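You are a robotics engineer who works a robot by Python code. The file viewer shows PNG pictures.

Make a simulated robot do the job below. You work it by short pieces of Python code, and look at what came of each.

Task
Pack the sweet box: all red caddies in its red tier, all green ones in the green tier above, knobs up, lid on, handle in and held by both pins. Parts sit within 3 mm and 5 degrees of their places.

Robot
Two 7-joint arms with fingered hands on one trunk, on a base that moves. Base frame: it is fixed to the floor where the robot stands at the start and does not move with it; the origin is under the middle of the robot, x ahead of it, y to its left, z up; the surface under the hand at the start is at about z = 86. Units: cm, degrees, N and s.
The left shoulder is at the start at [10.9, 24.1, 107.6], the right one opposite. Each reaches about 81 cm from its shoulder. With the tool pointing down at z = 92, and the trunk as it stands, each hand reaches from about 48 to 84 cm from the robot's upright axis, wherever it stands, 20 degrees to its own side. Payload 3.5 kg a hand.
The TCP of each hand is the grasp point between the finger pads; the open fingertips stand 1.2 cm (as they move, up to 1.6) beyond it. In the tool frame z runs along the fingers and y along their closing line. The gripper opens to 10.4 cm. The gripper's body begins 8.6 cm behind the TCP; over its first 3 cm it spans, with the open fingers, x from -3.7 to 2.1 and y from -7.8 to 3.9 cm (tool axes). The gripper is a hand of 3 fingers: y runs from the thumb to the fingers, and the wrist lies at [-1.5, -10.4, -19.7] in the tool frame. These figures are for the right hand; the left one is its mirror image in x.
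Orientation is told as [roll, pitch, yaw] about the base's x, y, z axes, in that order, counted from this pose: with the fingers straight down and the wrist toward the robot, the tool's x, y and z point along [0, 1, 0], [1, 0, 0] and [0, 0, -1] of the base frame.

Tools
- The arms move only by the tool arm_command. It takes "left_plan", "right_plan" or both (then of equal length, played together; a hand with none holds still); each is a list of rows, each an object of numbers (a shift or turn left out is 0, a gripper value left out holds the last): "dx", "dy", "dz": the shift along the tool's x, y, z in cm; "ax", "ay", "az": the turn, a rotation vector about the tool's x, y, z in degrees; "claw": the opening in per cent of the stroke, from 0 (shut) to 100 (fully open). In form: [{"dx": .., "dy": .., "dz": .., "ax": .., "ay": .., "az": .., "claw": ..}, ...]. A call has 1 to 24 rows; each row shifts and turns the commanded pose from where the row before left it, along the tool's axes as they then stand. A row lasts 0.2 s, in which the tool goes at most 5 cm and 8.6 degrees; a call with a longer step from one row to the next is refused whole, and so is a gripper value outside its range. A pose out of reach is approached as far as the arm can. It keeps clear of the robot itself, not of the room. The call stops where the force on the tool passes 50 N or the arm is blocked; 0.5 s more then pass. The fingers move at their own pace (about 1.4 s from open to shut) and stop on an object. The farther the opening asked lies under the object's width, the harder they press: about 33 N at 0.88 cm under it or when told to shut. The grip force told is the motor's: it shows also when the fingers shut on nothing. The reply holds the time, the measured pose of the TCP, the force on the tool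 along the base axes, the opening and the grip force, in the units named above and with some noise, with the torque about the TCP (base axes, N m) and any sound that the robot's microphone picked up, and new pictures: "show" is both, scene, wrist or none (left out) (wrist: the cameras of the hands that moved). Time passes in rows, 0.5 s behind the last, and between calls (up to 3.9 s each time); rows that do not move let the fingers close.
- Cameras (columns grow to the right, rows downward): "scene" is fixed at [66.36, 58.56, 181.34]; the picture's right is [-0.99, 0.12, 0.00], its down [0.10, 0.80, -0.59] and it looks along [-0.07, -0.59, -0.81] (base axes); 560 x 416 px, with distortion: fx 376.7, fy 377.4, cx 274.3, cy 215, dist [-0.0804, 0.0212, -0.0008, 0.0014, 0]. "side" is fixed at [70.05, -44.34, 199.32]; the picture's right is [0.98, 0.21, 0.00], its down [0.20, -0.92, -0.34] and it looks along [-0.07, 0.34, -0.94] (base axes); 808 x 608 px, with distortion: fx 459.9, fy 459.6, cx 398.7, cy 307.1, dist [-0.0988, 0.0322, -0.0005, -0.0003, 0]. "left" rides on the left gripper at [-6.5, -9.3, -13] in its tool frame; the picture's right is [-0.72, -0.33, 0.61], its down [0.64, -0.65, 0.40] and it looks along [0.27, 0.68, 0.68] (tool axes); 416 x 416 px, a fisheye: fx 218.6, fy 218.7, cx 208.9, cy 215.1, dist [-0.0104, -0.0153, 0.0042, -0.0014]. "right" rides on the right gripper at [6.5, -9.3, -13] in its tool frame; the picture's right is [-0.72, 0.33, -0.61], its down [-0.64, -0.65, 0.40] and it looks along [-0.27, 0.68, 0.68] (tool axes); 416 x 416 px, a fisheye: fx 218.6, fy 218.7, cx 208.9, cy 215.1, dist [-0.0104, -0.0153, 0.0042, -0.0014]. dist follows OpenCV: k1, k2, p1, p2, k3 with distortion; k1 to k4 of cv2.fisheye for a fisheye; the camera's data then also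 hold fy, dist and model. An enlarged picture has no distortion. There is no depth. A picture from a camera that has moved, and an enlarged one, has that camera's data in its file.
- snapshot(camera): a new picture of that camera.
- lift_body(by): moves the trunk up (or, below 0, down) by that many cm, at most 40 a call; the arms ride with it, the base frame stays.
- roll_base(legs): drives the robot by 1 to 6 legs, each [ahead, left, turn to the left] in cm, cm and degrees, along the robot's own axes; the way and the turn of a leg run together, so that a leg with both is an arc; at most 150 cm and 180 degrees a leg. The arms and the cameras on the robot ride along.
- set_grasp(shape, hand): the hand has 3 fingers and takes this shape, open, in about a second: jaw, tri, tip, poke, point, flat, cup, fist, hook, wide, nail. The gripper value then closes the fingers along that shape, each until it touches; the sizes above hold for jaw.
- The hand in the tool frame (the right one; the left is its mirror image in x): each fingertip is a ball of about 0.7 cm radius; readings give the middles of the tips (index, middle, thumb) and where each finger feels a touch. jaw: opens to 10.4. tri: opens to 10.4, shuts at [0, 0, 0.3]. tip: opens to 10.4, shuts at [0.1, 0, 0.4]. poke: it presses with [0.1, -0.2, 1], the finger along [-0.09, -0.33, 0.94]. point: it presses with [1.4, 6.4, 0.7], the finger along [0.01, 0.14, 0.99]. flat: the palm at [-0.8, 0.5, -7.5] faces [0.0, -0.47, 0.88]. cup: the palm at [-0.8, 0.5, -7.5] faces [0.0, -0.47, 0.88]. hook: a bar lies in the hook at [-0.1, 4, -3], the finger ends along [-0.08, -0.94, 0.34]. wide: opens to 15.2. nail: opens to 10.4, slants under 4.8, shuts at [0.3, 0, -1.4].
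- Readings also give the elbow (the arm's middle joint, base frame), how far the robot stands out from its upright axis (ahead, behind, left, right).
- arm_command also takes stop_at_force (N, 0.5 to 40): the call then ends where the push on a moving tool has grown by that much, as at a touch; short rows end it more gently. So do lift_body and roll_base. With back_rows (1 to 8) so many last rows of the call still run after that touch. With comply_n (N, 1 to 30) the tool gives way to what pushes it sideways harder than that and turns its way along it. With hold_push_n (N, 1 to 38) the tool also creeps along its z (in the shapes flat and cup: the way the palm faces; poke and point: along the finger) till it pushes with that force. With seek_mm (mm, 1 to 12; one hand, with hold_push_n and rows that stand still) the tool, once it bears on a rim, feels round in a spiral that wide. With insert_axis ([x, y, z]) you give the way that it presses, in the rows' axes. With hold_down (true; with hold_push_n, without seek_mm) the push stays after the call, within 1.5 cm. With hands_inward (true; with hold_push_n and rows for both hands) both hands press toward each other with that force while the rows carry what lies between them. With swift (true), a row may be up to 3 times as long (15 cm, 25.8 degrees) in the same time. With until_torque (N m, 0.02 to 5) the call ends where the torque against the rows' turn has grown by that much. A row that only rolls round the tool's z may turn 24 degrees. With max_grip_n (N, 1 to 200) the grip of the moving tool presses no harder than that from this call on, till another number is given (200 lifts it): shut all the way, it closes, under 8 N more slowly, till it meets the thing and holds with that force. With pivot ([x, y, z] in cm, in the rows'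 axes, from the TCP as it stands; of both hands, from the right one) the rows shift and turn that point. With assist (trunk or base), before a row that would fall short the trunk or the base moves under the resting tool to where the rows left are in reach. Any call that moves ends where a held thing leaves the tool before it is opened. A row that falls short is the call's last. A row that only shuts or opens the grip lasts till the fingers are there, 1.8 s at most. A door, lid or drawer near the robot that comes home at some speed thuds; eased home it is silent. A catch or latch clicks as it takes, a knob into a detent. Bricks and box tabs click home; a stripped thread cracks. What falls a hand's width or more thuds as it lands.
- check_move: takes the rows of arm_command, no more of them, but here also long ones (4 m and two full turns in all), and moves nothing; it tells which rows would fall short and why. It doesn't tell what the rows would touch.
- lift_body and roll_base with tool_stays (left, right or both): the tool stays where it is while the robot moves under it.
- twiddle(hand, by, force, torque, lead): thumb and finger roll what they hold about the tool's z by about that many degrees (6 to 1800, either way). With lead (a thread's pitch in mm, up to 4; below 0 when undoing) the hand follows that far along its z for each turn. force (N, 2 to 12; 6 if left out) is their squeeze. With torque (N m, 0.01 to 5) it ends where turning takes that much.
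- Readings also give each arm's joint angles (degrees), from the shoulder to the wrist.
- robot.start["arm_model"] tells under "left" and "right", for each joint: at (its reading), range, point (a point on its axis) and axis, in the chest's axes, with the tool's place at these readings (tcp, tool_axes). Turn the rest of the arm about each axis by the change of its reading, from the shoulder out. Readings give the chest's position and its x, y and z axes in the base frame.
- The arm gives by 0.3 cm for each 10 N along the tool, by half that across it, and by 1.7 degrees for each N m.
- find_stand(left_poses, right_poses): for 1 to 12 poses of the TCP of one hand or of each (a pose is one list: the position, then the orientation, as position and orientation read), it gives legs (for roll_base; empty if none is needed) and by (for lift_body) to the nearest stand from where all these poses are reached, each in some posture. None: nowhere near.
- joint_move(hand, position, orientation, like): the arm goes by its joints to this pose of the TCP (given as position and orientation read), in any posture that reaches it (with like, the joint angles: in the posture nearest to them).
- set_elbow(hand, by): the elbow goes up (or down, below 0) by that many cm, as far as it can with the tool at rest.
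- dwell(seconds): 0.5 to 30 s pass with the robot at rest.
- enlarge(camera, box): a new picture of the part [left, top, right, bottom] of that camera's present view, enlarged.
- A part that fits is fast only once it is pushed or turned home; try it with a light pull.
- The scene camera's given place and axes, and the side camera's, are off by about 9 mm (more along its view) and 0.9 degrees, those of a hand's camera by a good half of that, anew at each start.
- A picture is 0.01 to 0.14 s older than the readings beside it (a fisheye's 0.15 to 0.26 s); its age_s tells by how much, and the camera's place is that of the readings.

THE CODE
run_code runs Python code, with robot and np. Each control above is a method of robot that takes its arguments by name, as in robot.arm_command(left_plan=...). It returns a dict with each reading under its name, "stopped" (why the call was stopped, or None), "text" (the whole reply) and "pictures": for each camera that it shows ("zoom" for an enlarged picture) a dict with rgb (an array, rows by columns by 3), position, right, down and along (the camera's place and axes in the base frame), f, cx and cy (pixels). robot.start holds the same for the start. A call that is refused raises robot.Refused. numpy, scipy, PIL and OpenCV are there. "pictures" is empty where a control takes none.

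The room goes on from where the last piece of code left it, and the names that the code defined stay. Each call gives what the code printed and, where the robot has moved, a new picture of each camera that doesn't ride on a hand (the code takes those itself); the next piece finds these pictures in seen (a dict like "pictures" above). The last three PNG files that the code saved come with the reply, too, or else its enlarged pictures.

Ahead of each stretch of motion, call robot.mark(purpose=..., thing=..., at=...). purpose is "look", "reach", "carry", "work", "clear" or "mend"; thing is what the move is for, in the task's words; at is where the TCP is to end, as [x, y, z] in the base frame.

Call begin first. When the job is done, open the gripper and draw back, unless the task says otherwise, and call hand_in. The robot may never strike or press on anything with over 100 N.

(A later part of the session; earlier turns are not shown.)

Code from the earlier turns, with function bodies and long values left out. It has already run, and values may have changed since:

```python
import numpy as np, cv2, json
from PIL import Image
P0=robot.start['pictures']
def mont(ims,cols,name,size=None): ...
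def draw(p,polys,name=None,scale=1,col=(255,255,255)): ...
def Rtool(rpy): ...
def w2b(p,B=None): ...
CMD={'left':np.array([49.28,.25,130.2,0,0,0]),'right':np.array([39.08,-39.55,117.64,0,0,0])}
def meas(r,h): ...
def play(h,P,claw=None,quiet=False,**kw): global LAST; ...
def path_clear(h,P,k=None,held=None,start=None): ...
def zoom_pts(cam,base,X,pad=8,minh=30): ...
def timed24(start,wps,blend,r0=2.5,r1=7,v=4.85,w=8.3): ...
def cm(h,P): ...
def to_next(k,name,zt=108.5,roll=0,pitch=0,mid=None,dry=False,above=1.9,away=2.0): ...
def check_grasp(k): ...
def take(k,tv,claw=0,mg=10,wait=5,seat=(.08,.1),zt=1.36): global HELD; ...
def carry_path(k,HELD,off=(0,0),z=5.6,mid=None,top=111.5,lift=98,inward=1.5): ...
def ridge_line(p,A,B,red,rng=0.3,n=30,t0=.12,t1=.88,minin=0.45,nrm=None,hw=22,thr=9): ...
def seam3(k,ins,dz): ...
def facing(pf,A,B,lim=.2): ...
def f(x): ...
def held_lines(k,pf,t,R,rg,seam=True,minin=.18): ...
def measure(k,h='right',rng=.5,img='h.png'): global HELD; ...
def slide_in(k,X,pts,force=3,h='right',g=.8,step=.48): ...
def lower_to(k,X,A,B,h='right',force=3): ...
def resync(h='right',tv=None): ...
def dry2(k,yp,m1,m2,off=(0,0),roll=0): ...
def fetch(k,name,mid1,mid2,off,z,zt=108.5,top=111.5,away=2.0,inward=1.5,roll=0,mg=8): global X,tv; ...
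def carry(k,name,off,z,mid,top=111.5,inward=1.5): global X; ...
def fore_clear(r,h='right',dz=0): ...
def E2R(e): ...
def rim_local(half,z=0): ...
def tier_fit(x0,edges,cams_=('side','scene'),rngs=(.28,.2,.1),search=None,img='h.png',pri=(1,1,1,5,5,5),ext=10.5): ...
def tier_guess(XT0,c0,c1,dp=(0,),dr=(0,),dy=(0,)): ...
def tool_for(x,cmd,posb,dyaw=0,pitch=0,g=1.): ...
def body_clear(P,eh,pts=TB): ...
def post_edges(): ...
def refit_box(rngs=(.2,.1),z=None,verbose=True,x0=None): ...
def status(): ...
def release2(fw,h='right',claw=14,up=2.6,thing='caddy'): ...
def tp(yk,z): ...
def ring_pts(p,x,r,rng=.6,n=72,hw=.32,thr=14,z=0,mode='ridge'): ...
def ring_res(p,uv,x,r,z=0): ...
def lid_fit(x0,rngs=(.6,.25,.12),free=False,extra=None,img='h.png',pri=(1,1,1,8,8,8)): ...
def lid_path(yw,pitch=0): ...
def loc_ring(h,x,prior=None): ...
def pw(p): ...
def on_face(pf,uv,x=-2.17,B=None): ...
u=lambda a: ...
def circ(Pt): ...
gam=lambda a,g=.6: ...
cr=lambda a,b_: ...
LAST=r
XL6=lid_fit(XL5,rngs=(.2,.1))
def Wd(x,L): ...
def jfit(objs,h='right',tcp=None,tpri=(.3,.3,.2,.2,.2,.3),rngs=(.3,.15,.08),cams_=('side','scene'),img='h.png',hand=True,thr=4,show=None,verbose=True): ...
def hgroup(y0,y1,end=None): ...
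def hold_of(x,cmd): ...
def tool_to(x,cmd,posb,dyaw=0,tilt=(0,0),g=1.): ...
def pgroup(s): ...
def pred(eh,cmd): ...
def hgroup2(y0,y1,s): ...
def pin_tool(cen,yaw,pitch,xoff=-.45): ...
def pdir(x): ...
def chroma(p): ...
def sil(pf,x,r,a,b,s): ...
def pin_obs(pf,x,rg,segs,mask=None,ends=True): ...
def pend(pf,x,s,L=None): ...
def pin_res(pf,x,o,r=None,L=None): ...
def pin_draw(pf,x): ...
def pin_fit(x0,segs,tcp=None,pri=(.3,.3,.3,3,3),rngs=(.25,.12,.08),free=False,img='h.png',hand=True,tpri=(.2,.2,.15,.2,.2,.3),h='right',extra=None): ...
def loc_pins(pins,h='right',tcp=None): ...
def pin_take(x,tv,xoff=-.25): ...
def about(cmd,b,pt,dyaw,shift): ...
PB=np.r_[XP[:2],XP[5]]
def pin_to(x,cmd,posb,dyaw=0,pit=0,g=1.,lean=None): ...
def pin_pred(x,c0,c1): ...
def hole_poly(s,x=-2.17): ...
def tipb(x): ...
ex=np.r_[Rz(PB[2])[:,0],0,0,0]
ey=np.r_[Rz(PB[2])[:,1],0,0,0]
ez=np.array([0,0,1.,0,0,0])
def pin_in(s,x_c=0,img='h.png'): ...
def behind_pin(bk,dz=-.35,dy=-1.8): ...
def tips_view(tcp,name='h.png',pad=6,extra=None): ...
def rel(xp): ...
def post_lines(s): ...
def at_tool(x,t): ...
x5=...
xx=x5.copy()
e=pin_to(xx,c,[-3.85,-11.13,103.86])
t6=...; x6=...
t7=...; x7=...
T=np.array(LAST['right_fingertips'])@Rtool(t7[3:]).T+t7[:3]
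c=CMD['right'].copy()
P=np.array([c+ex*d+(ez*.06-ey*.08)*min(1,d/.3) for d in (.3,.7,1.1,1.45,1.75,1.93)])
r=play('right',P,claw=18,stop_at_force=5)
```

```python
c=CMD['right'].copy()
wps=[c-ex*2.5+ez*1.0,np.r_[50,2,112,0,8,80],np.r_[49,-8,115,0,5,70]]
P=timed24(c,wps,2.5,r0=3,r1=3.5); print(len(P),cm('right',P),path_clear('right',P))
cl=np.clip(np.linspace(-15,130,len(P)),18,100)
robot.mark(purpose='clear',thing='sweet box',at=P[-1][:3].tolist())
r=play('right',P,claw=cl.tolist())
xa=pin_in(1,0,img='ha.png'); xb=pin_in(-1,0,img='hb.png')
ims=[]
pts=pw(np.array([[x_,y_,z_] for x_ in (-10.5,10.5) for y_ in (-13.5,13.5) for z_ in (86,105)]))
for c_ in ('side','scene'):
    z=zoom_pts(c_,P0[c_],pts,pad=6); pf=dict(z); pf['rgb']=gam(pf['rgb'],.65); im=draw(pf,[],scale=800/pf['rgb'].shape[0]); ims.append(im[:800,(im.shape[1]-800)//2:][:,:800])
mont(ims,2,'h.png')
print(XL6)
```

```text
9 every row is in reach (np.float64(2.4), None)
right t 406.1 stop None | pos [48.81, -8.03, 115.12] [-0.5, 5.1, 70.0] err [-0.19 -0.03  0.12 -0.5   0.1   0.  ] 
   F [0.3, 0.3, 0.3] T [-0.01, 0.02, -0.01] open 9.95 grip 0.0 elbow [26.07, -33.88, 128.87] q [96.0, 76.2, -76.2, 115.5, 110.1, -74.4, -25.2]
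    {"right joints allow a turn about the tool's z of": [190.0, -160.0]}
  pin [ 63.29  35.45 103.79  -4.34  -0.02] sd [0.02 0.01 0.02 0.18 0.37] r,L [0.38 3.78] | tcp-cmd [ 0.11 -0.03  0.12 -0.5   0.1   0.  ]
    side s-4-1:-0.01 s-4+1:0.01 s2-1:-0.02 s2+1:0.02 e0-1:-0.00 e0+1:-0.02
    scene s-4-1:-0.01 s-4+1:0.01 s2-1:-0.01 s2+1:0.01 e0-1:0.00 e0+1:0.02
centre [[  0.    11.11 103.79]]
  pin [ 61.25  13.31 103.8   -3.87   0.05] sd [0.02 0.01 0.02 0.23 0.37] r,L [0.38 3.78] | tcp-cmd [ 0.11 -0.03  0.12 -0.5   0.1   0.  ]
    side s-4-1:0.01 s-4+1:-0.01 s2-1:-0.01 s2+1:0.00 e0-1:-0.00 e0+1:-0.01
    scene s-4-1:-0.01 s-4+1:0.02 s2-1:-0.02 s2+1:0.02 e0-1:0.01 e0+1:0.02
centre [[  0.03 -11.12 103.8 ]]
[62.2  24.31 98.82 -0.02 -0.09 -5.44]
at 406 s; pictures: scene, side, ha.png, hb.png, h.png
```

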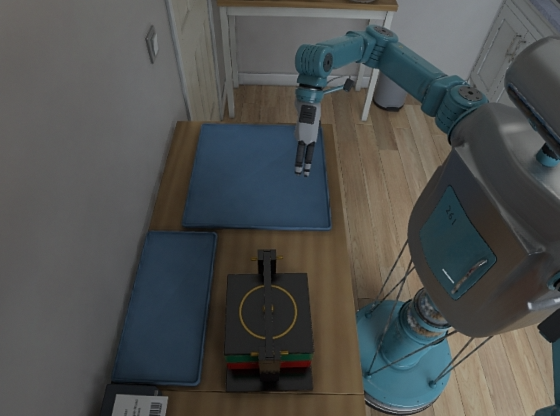

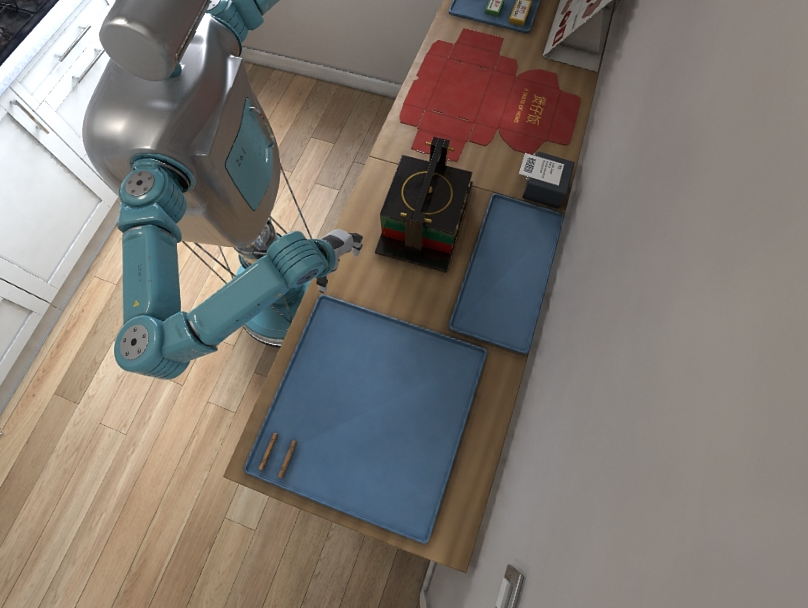

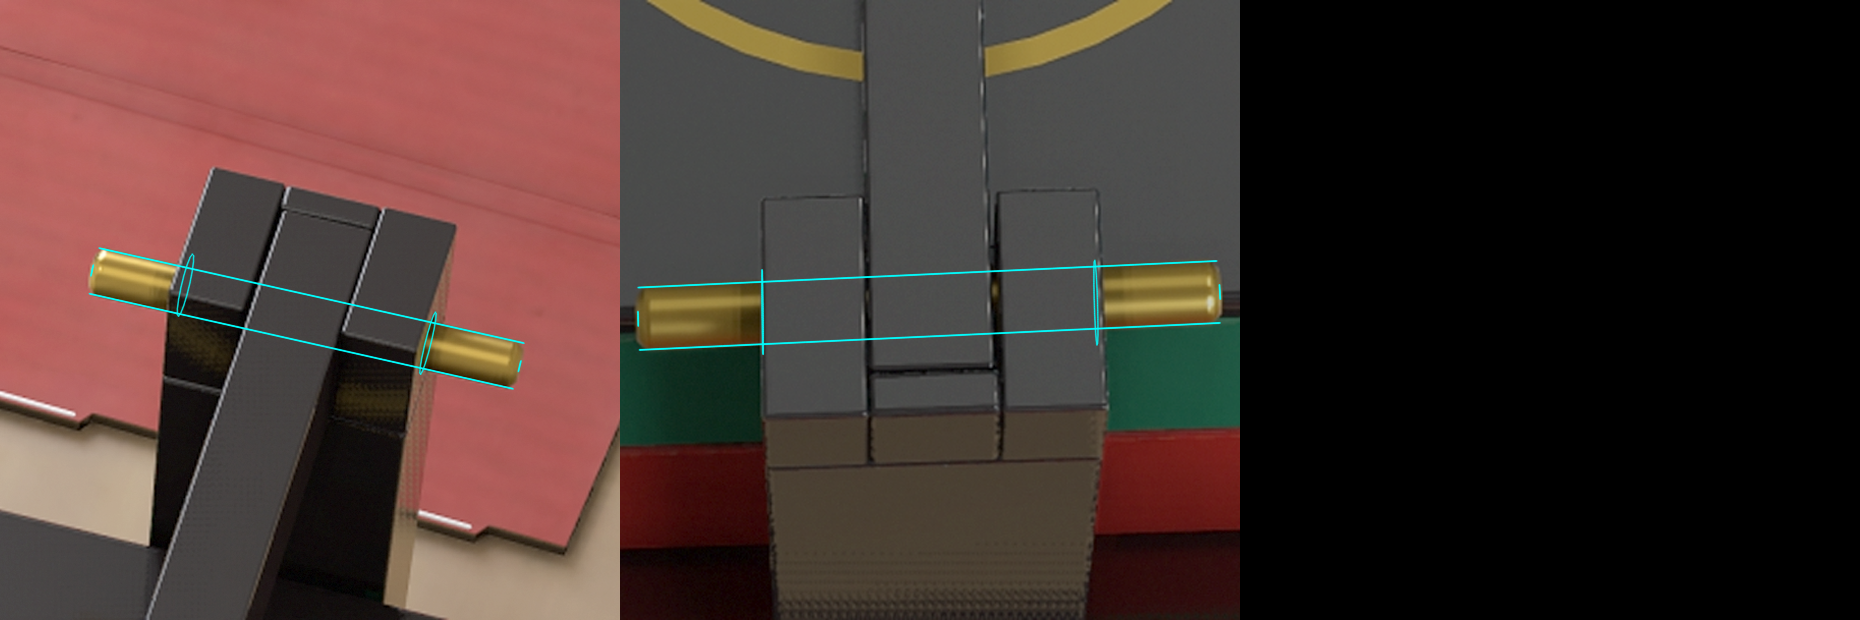

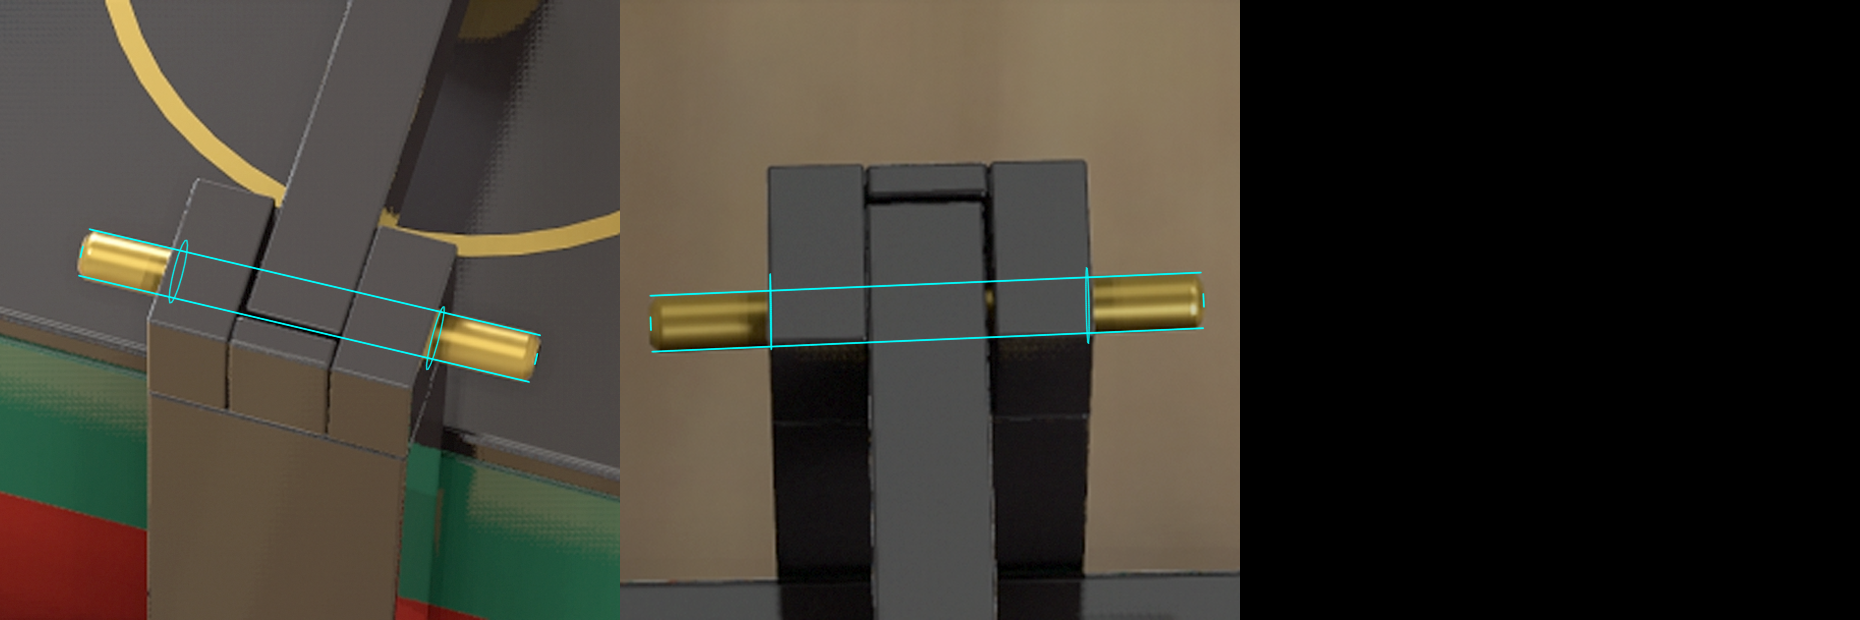

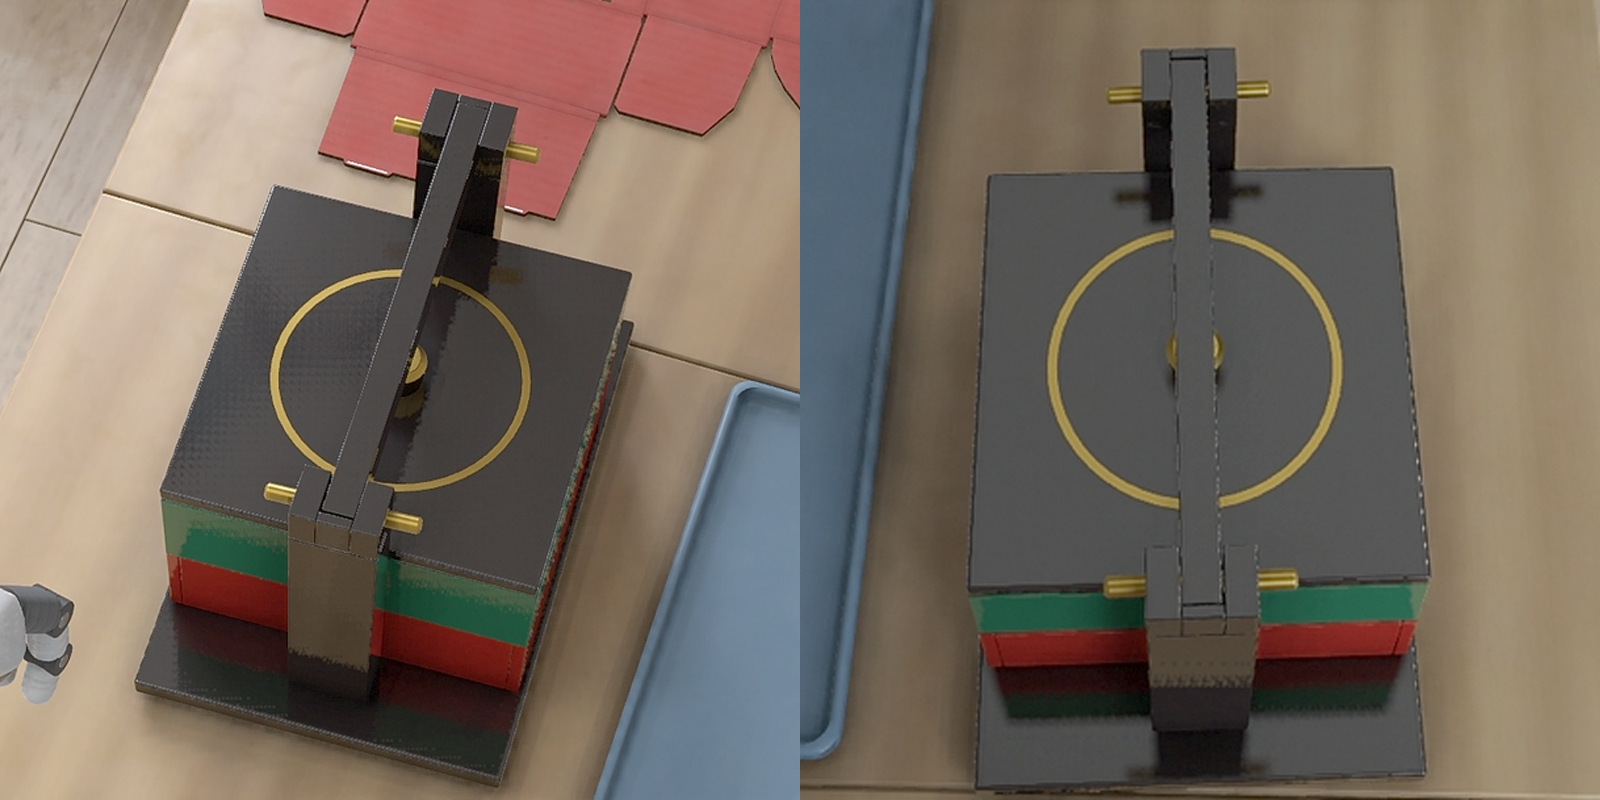

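```python
xl=lid_fit(XL6,rngs=(.25,.12),img='hl.png'); print('lid in post frame',w2b(xl[:3],PB),'dyaw',xl[5]-PB[2])
a=robot.start['pictures']; 
ims=[np.hstack([a[c_]['rgb'],robot.snapshot(camera=c_)['pictures'][c_]['rgb']]) for c_ in ('side',)]
Image.fromarray(ims[0]).save('h.png')
```

```text
lid [62.21 24.31 98.82 -0.01 -0.1  -5.43] box [-0.    0.03 98.82] dyaw -0.21 r,h [6.4  9.72] sd [0.01 0.01 0.01 0.11 0.15 0.16] 
   ring n [66, 66] rms [0.006, 0.005] edges [(0, 0, [0.04, -0.09]), (0, 1, [0.11, 0.04]), (0, 2, [-0.08, -0.06]), (0, 3, [0.01, 0.0]), (1, 0, [-0.04, -0.05]), (1, 1, [0.0, -0.0]), (1, 2, [-0.12, 0.04]), (1, 3, [-0.0, 0.0])]
lid in post frame [[-0.04 -0.08 98.82]] dyaw -0.0900474864649965
at 406 s; pictures: hl.png, h.png
```

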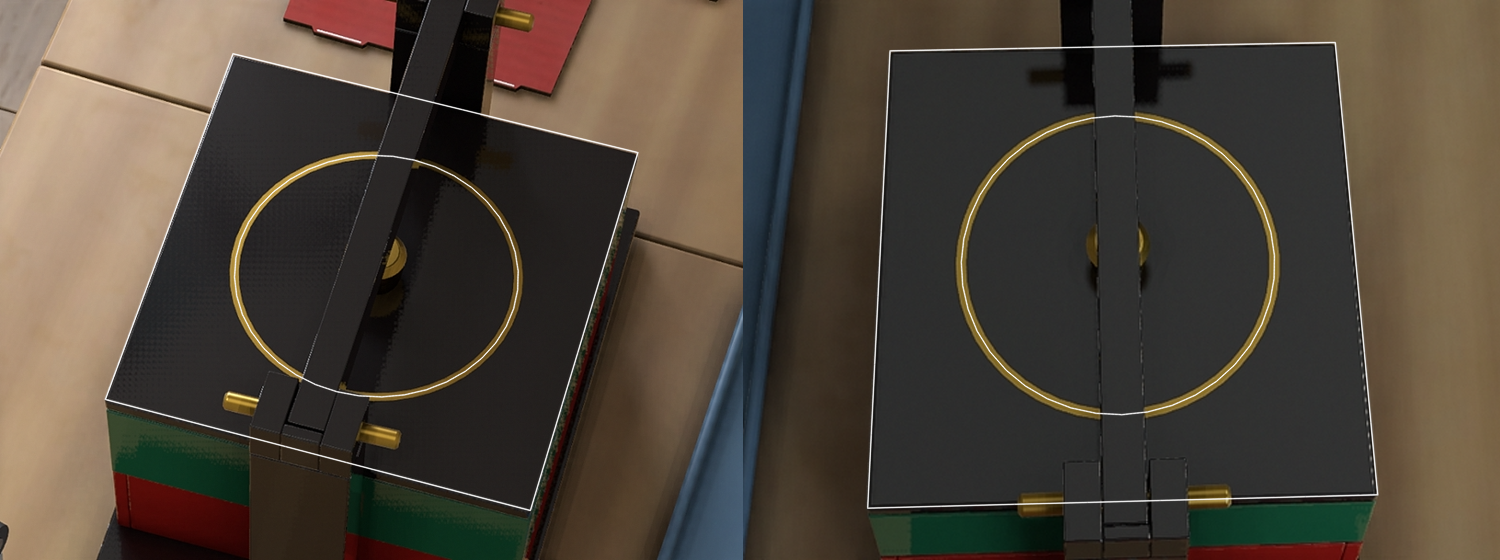

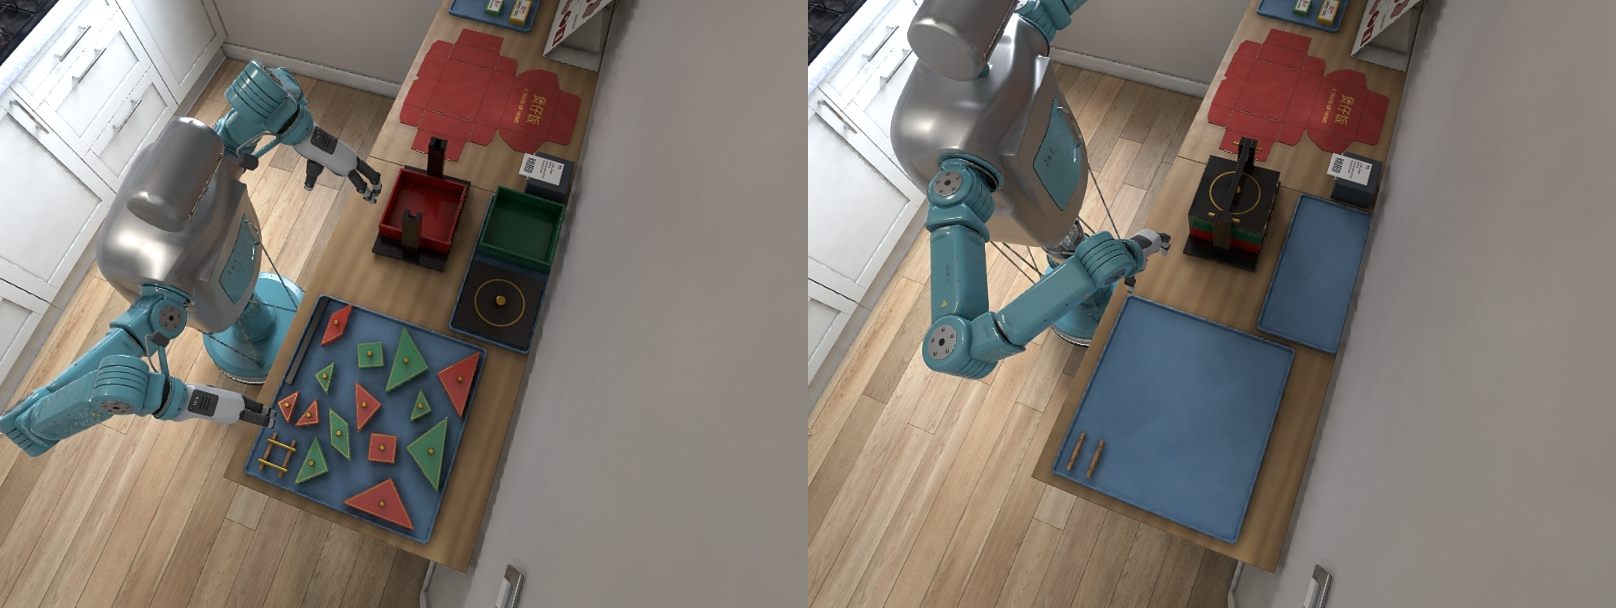

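Request:
hand_in()

```text
Handed in.
```

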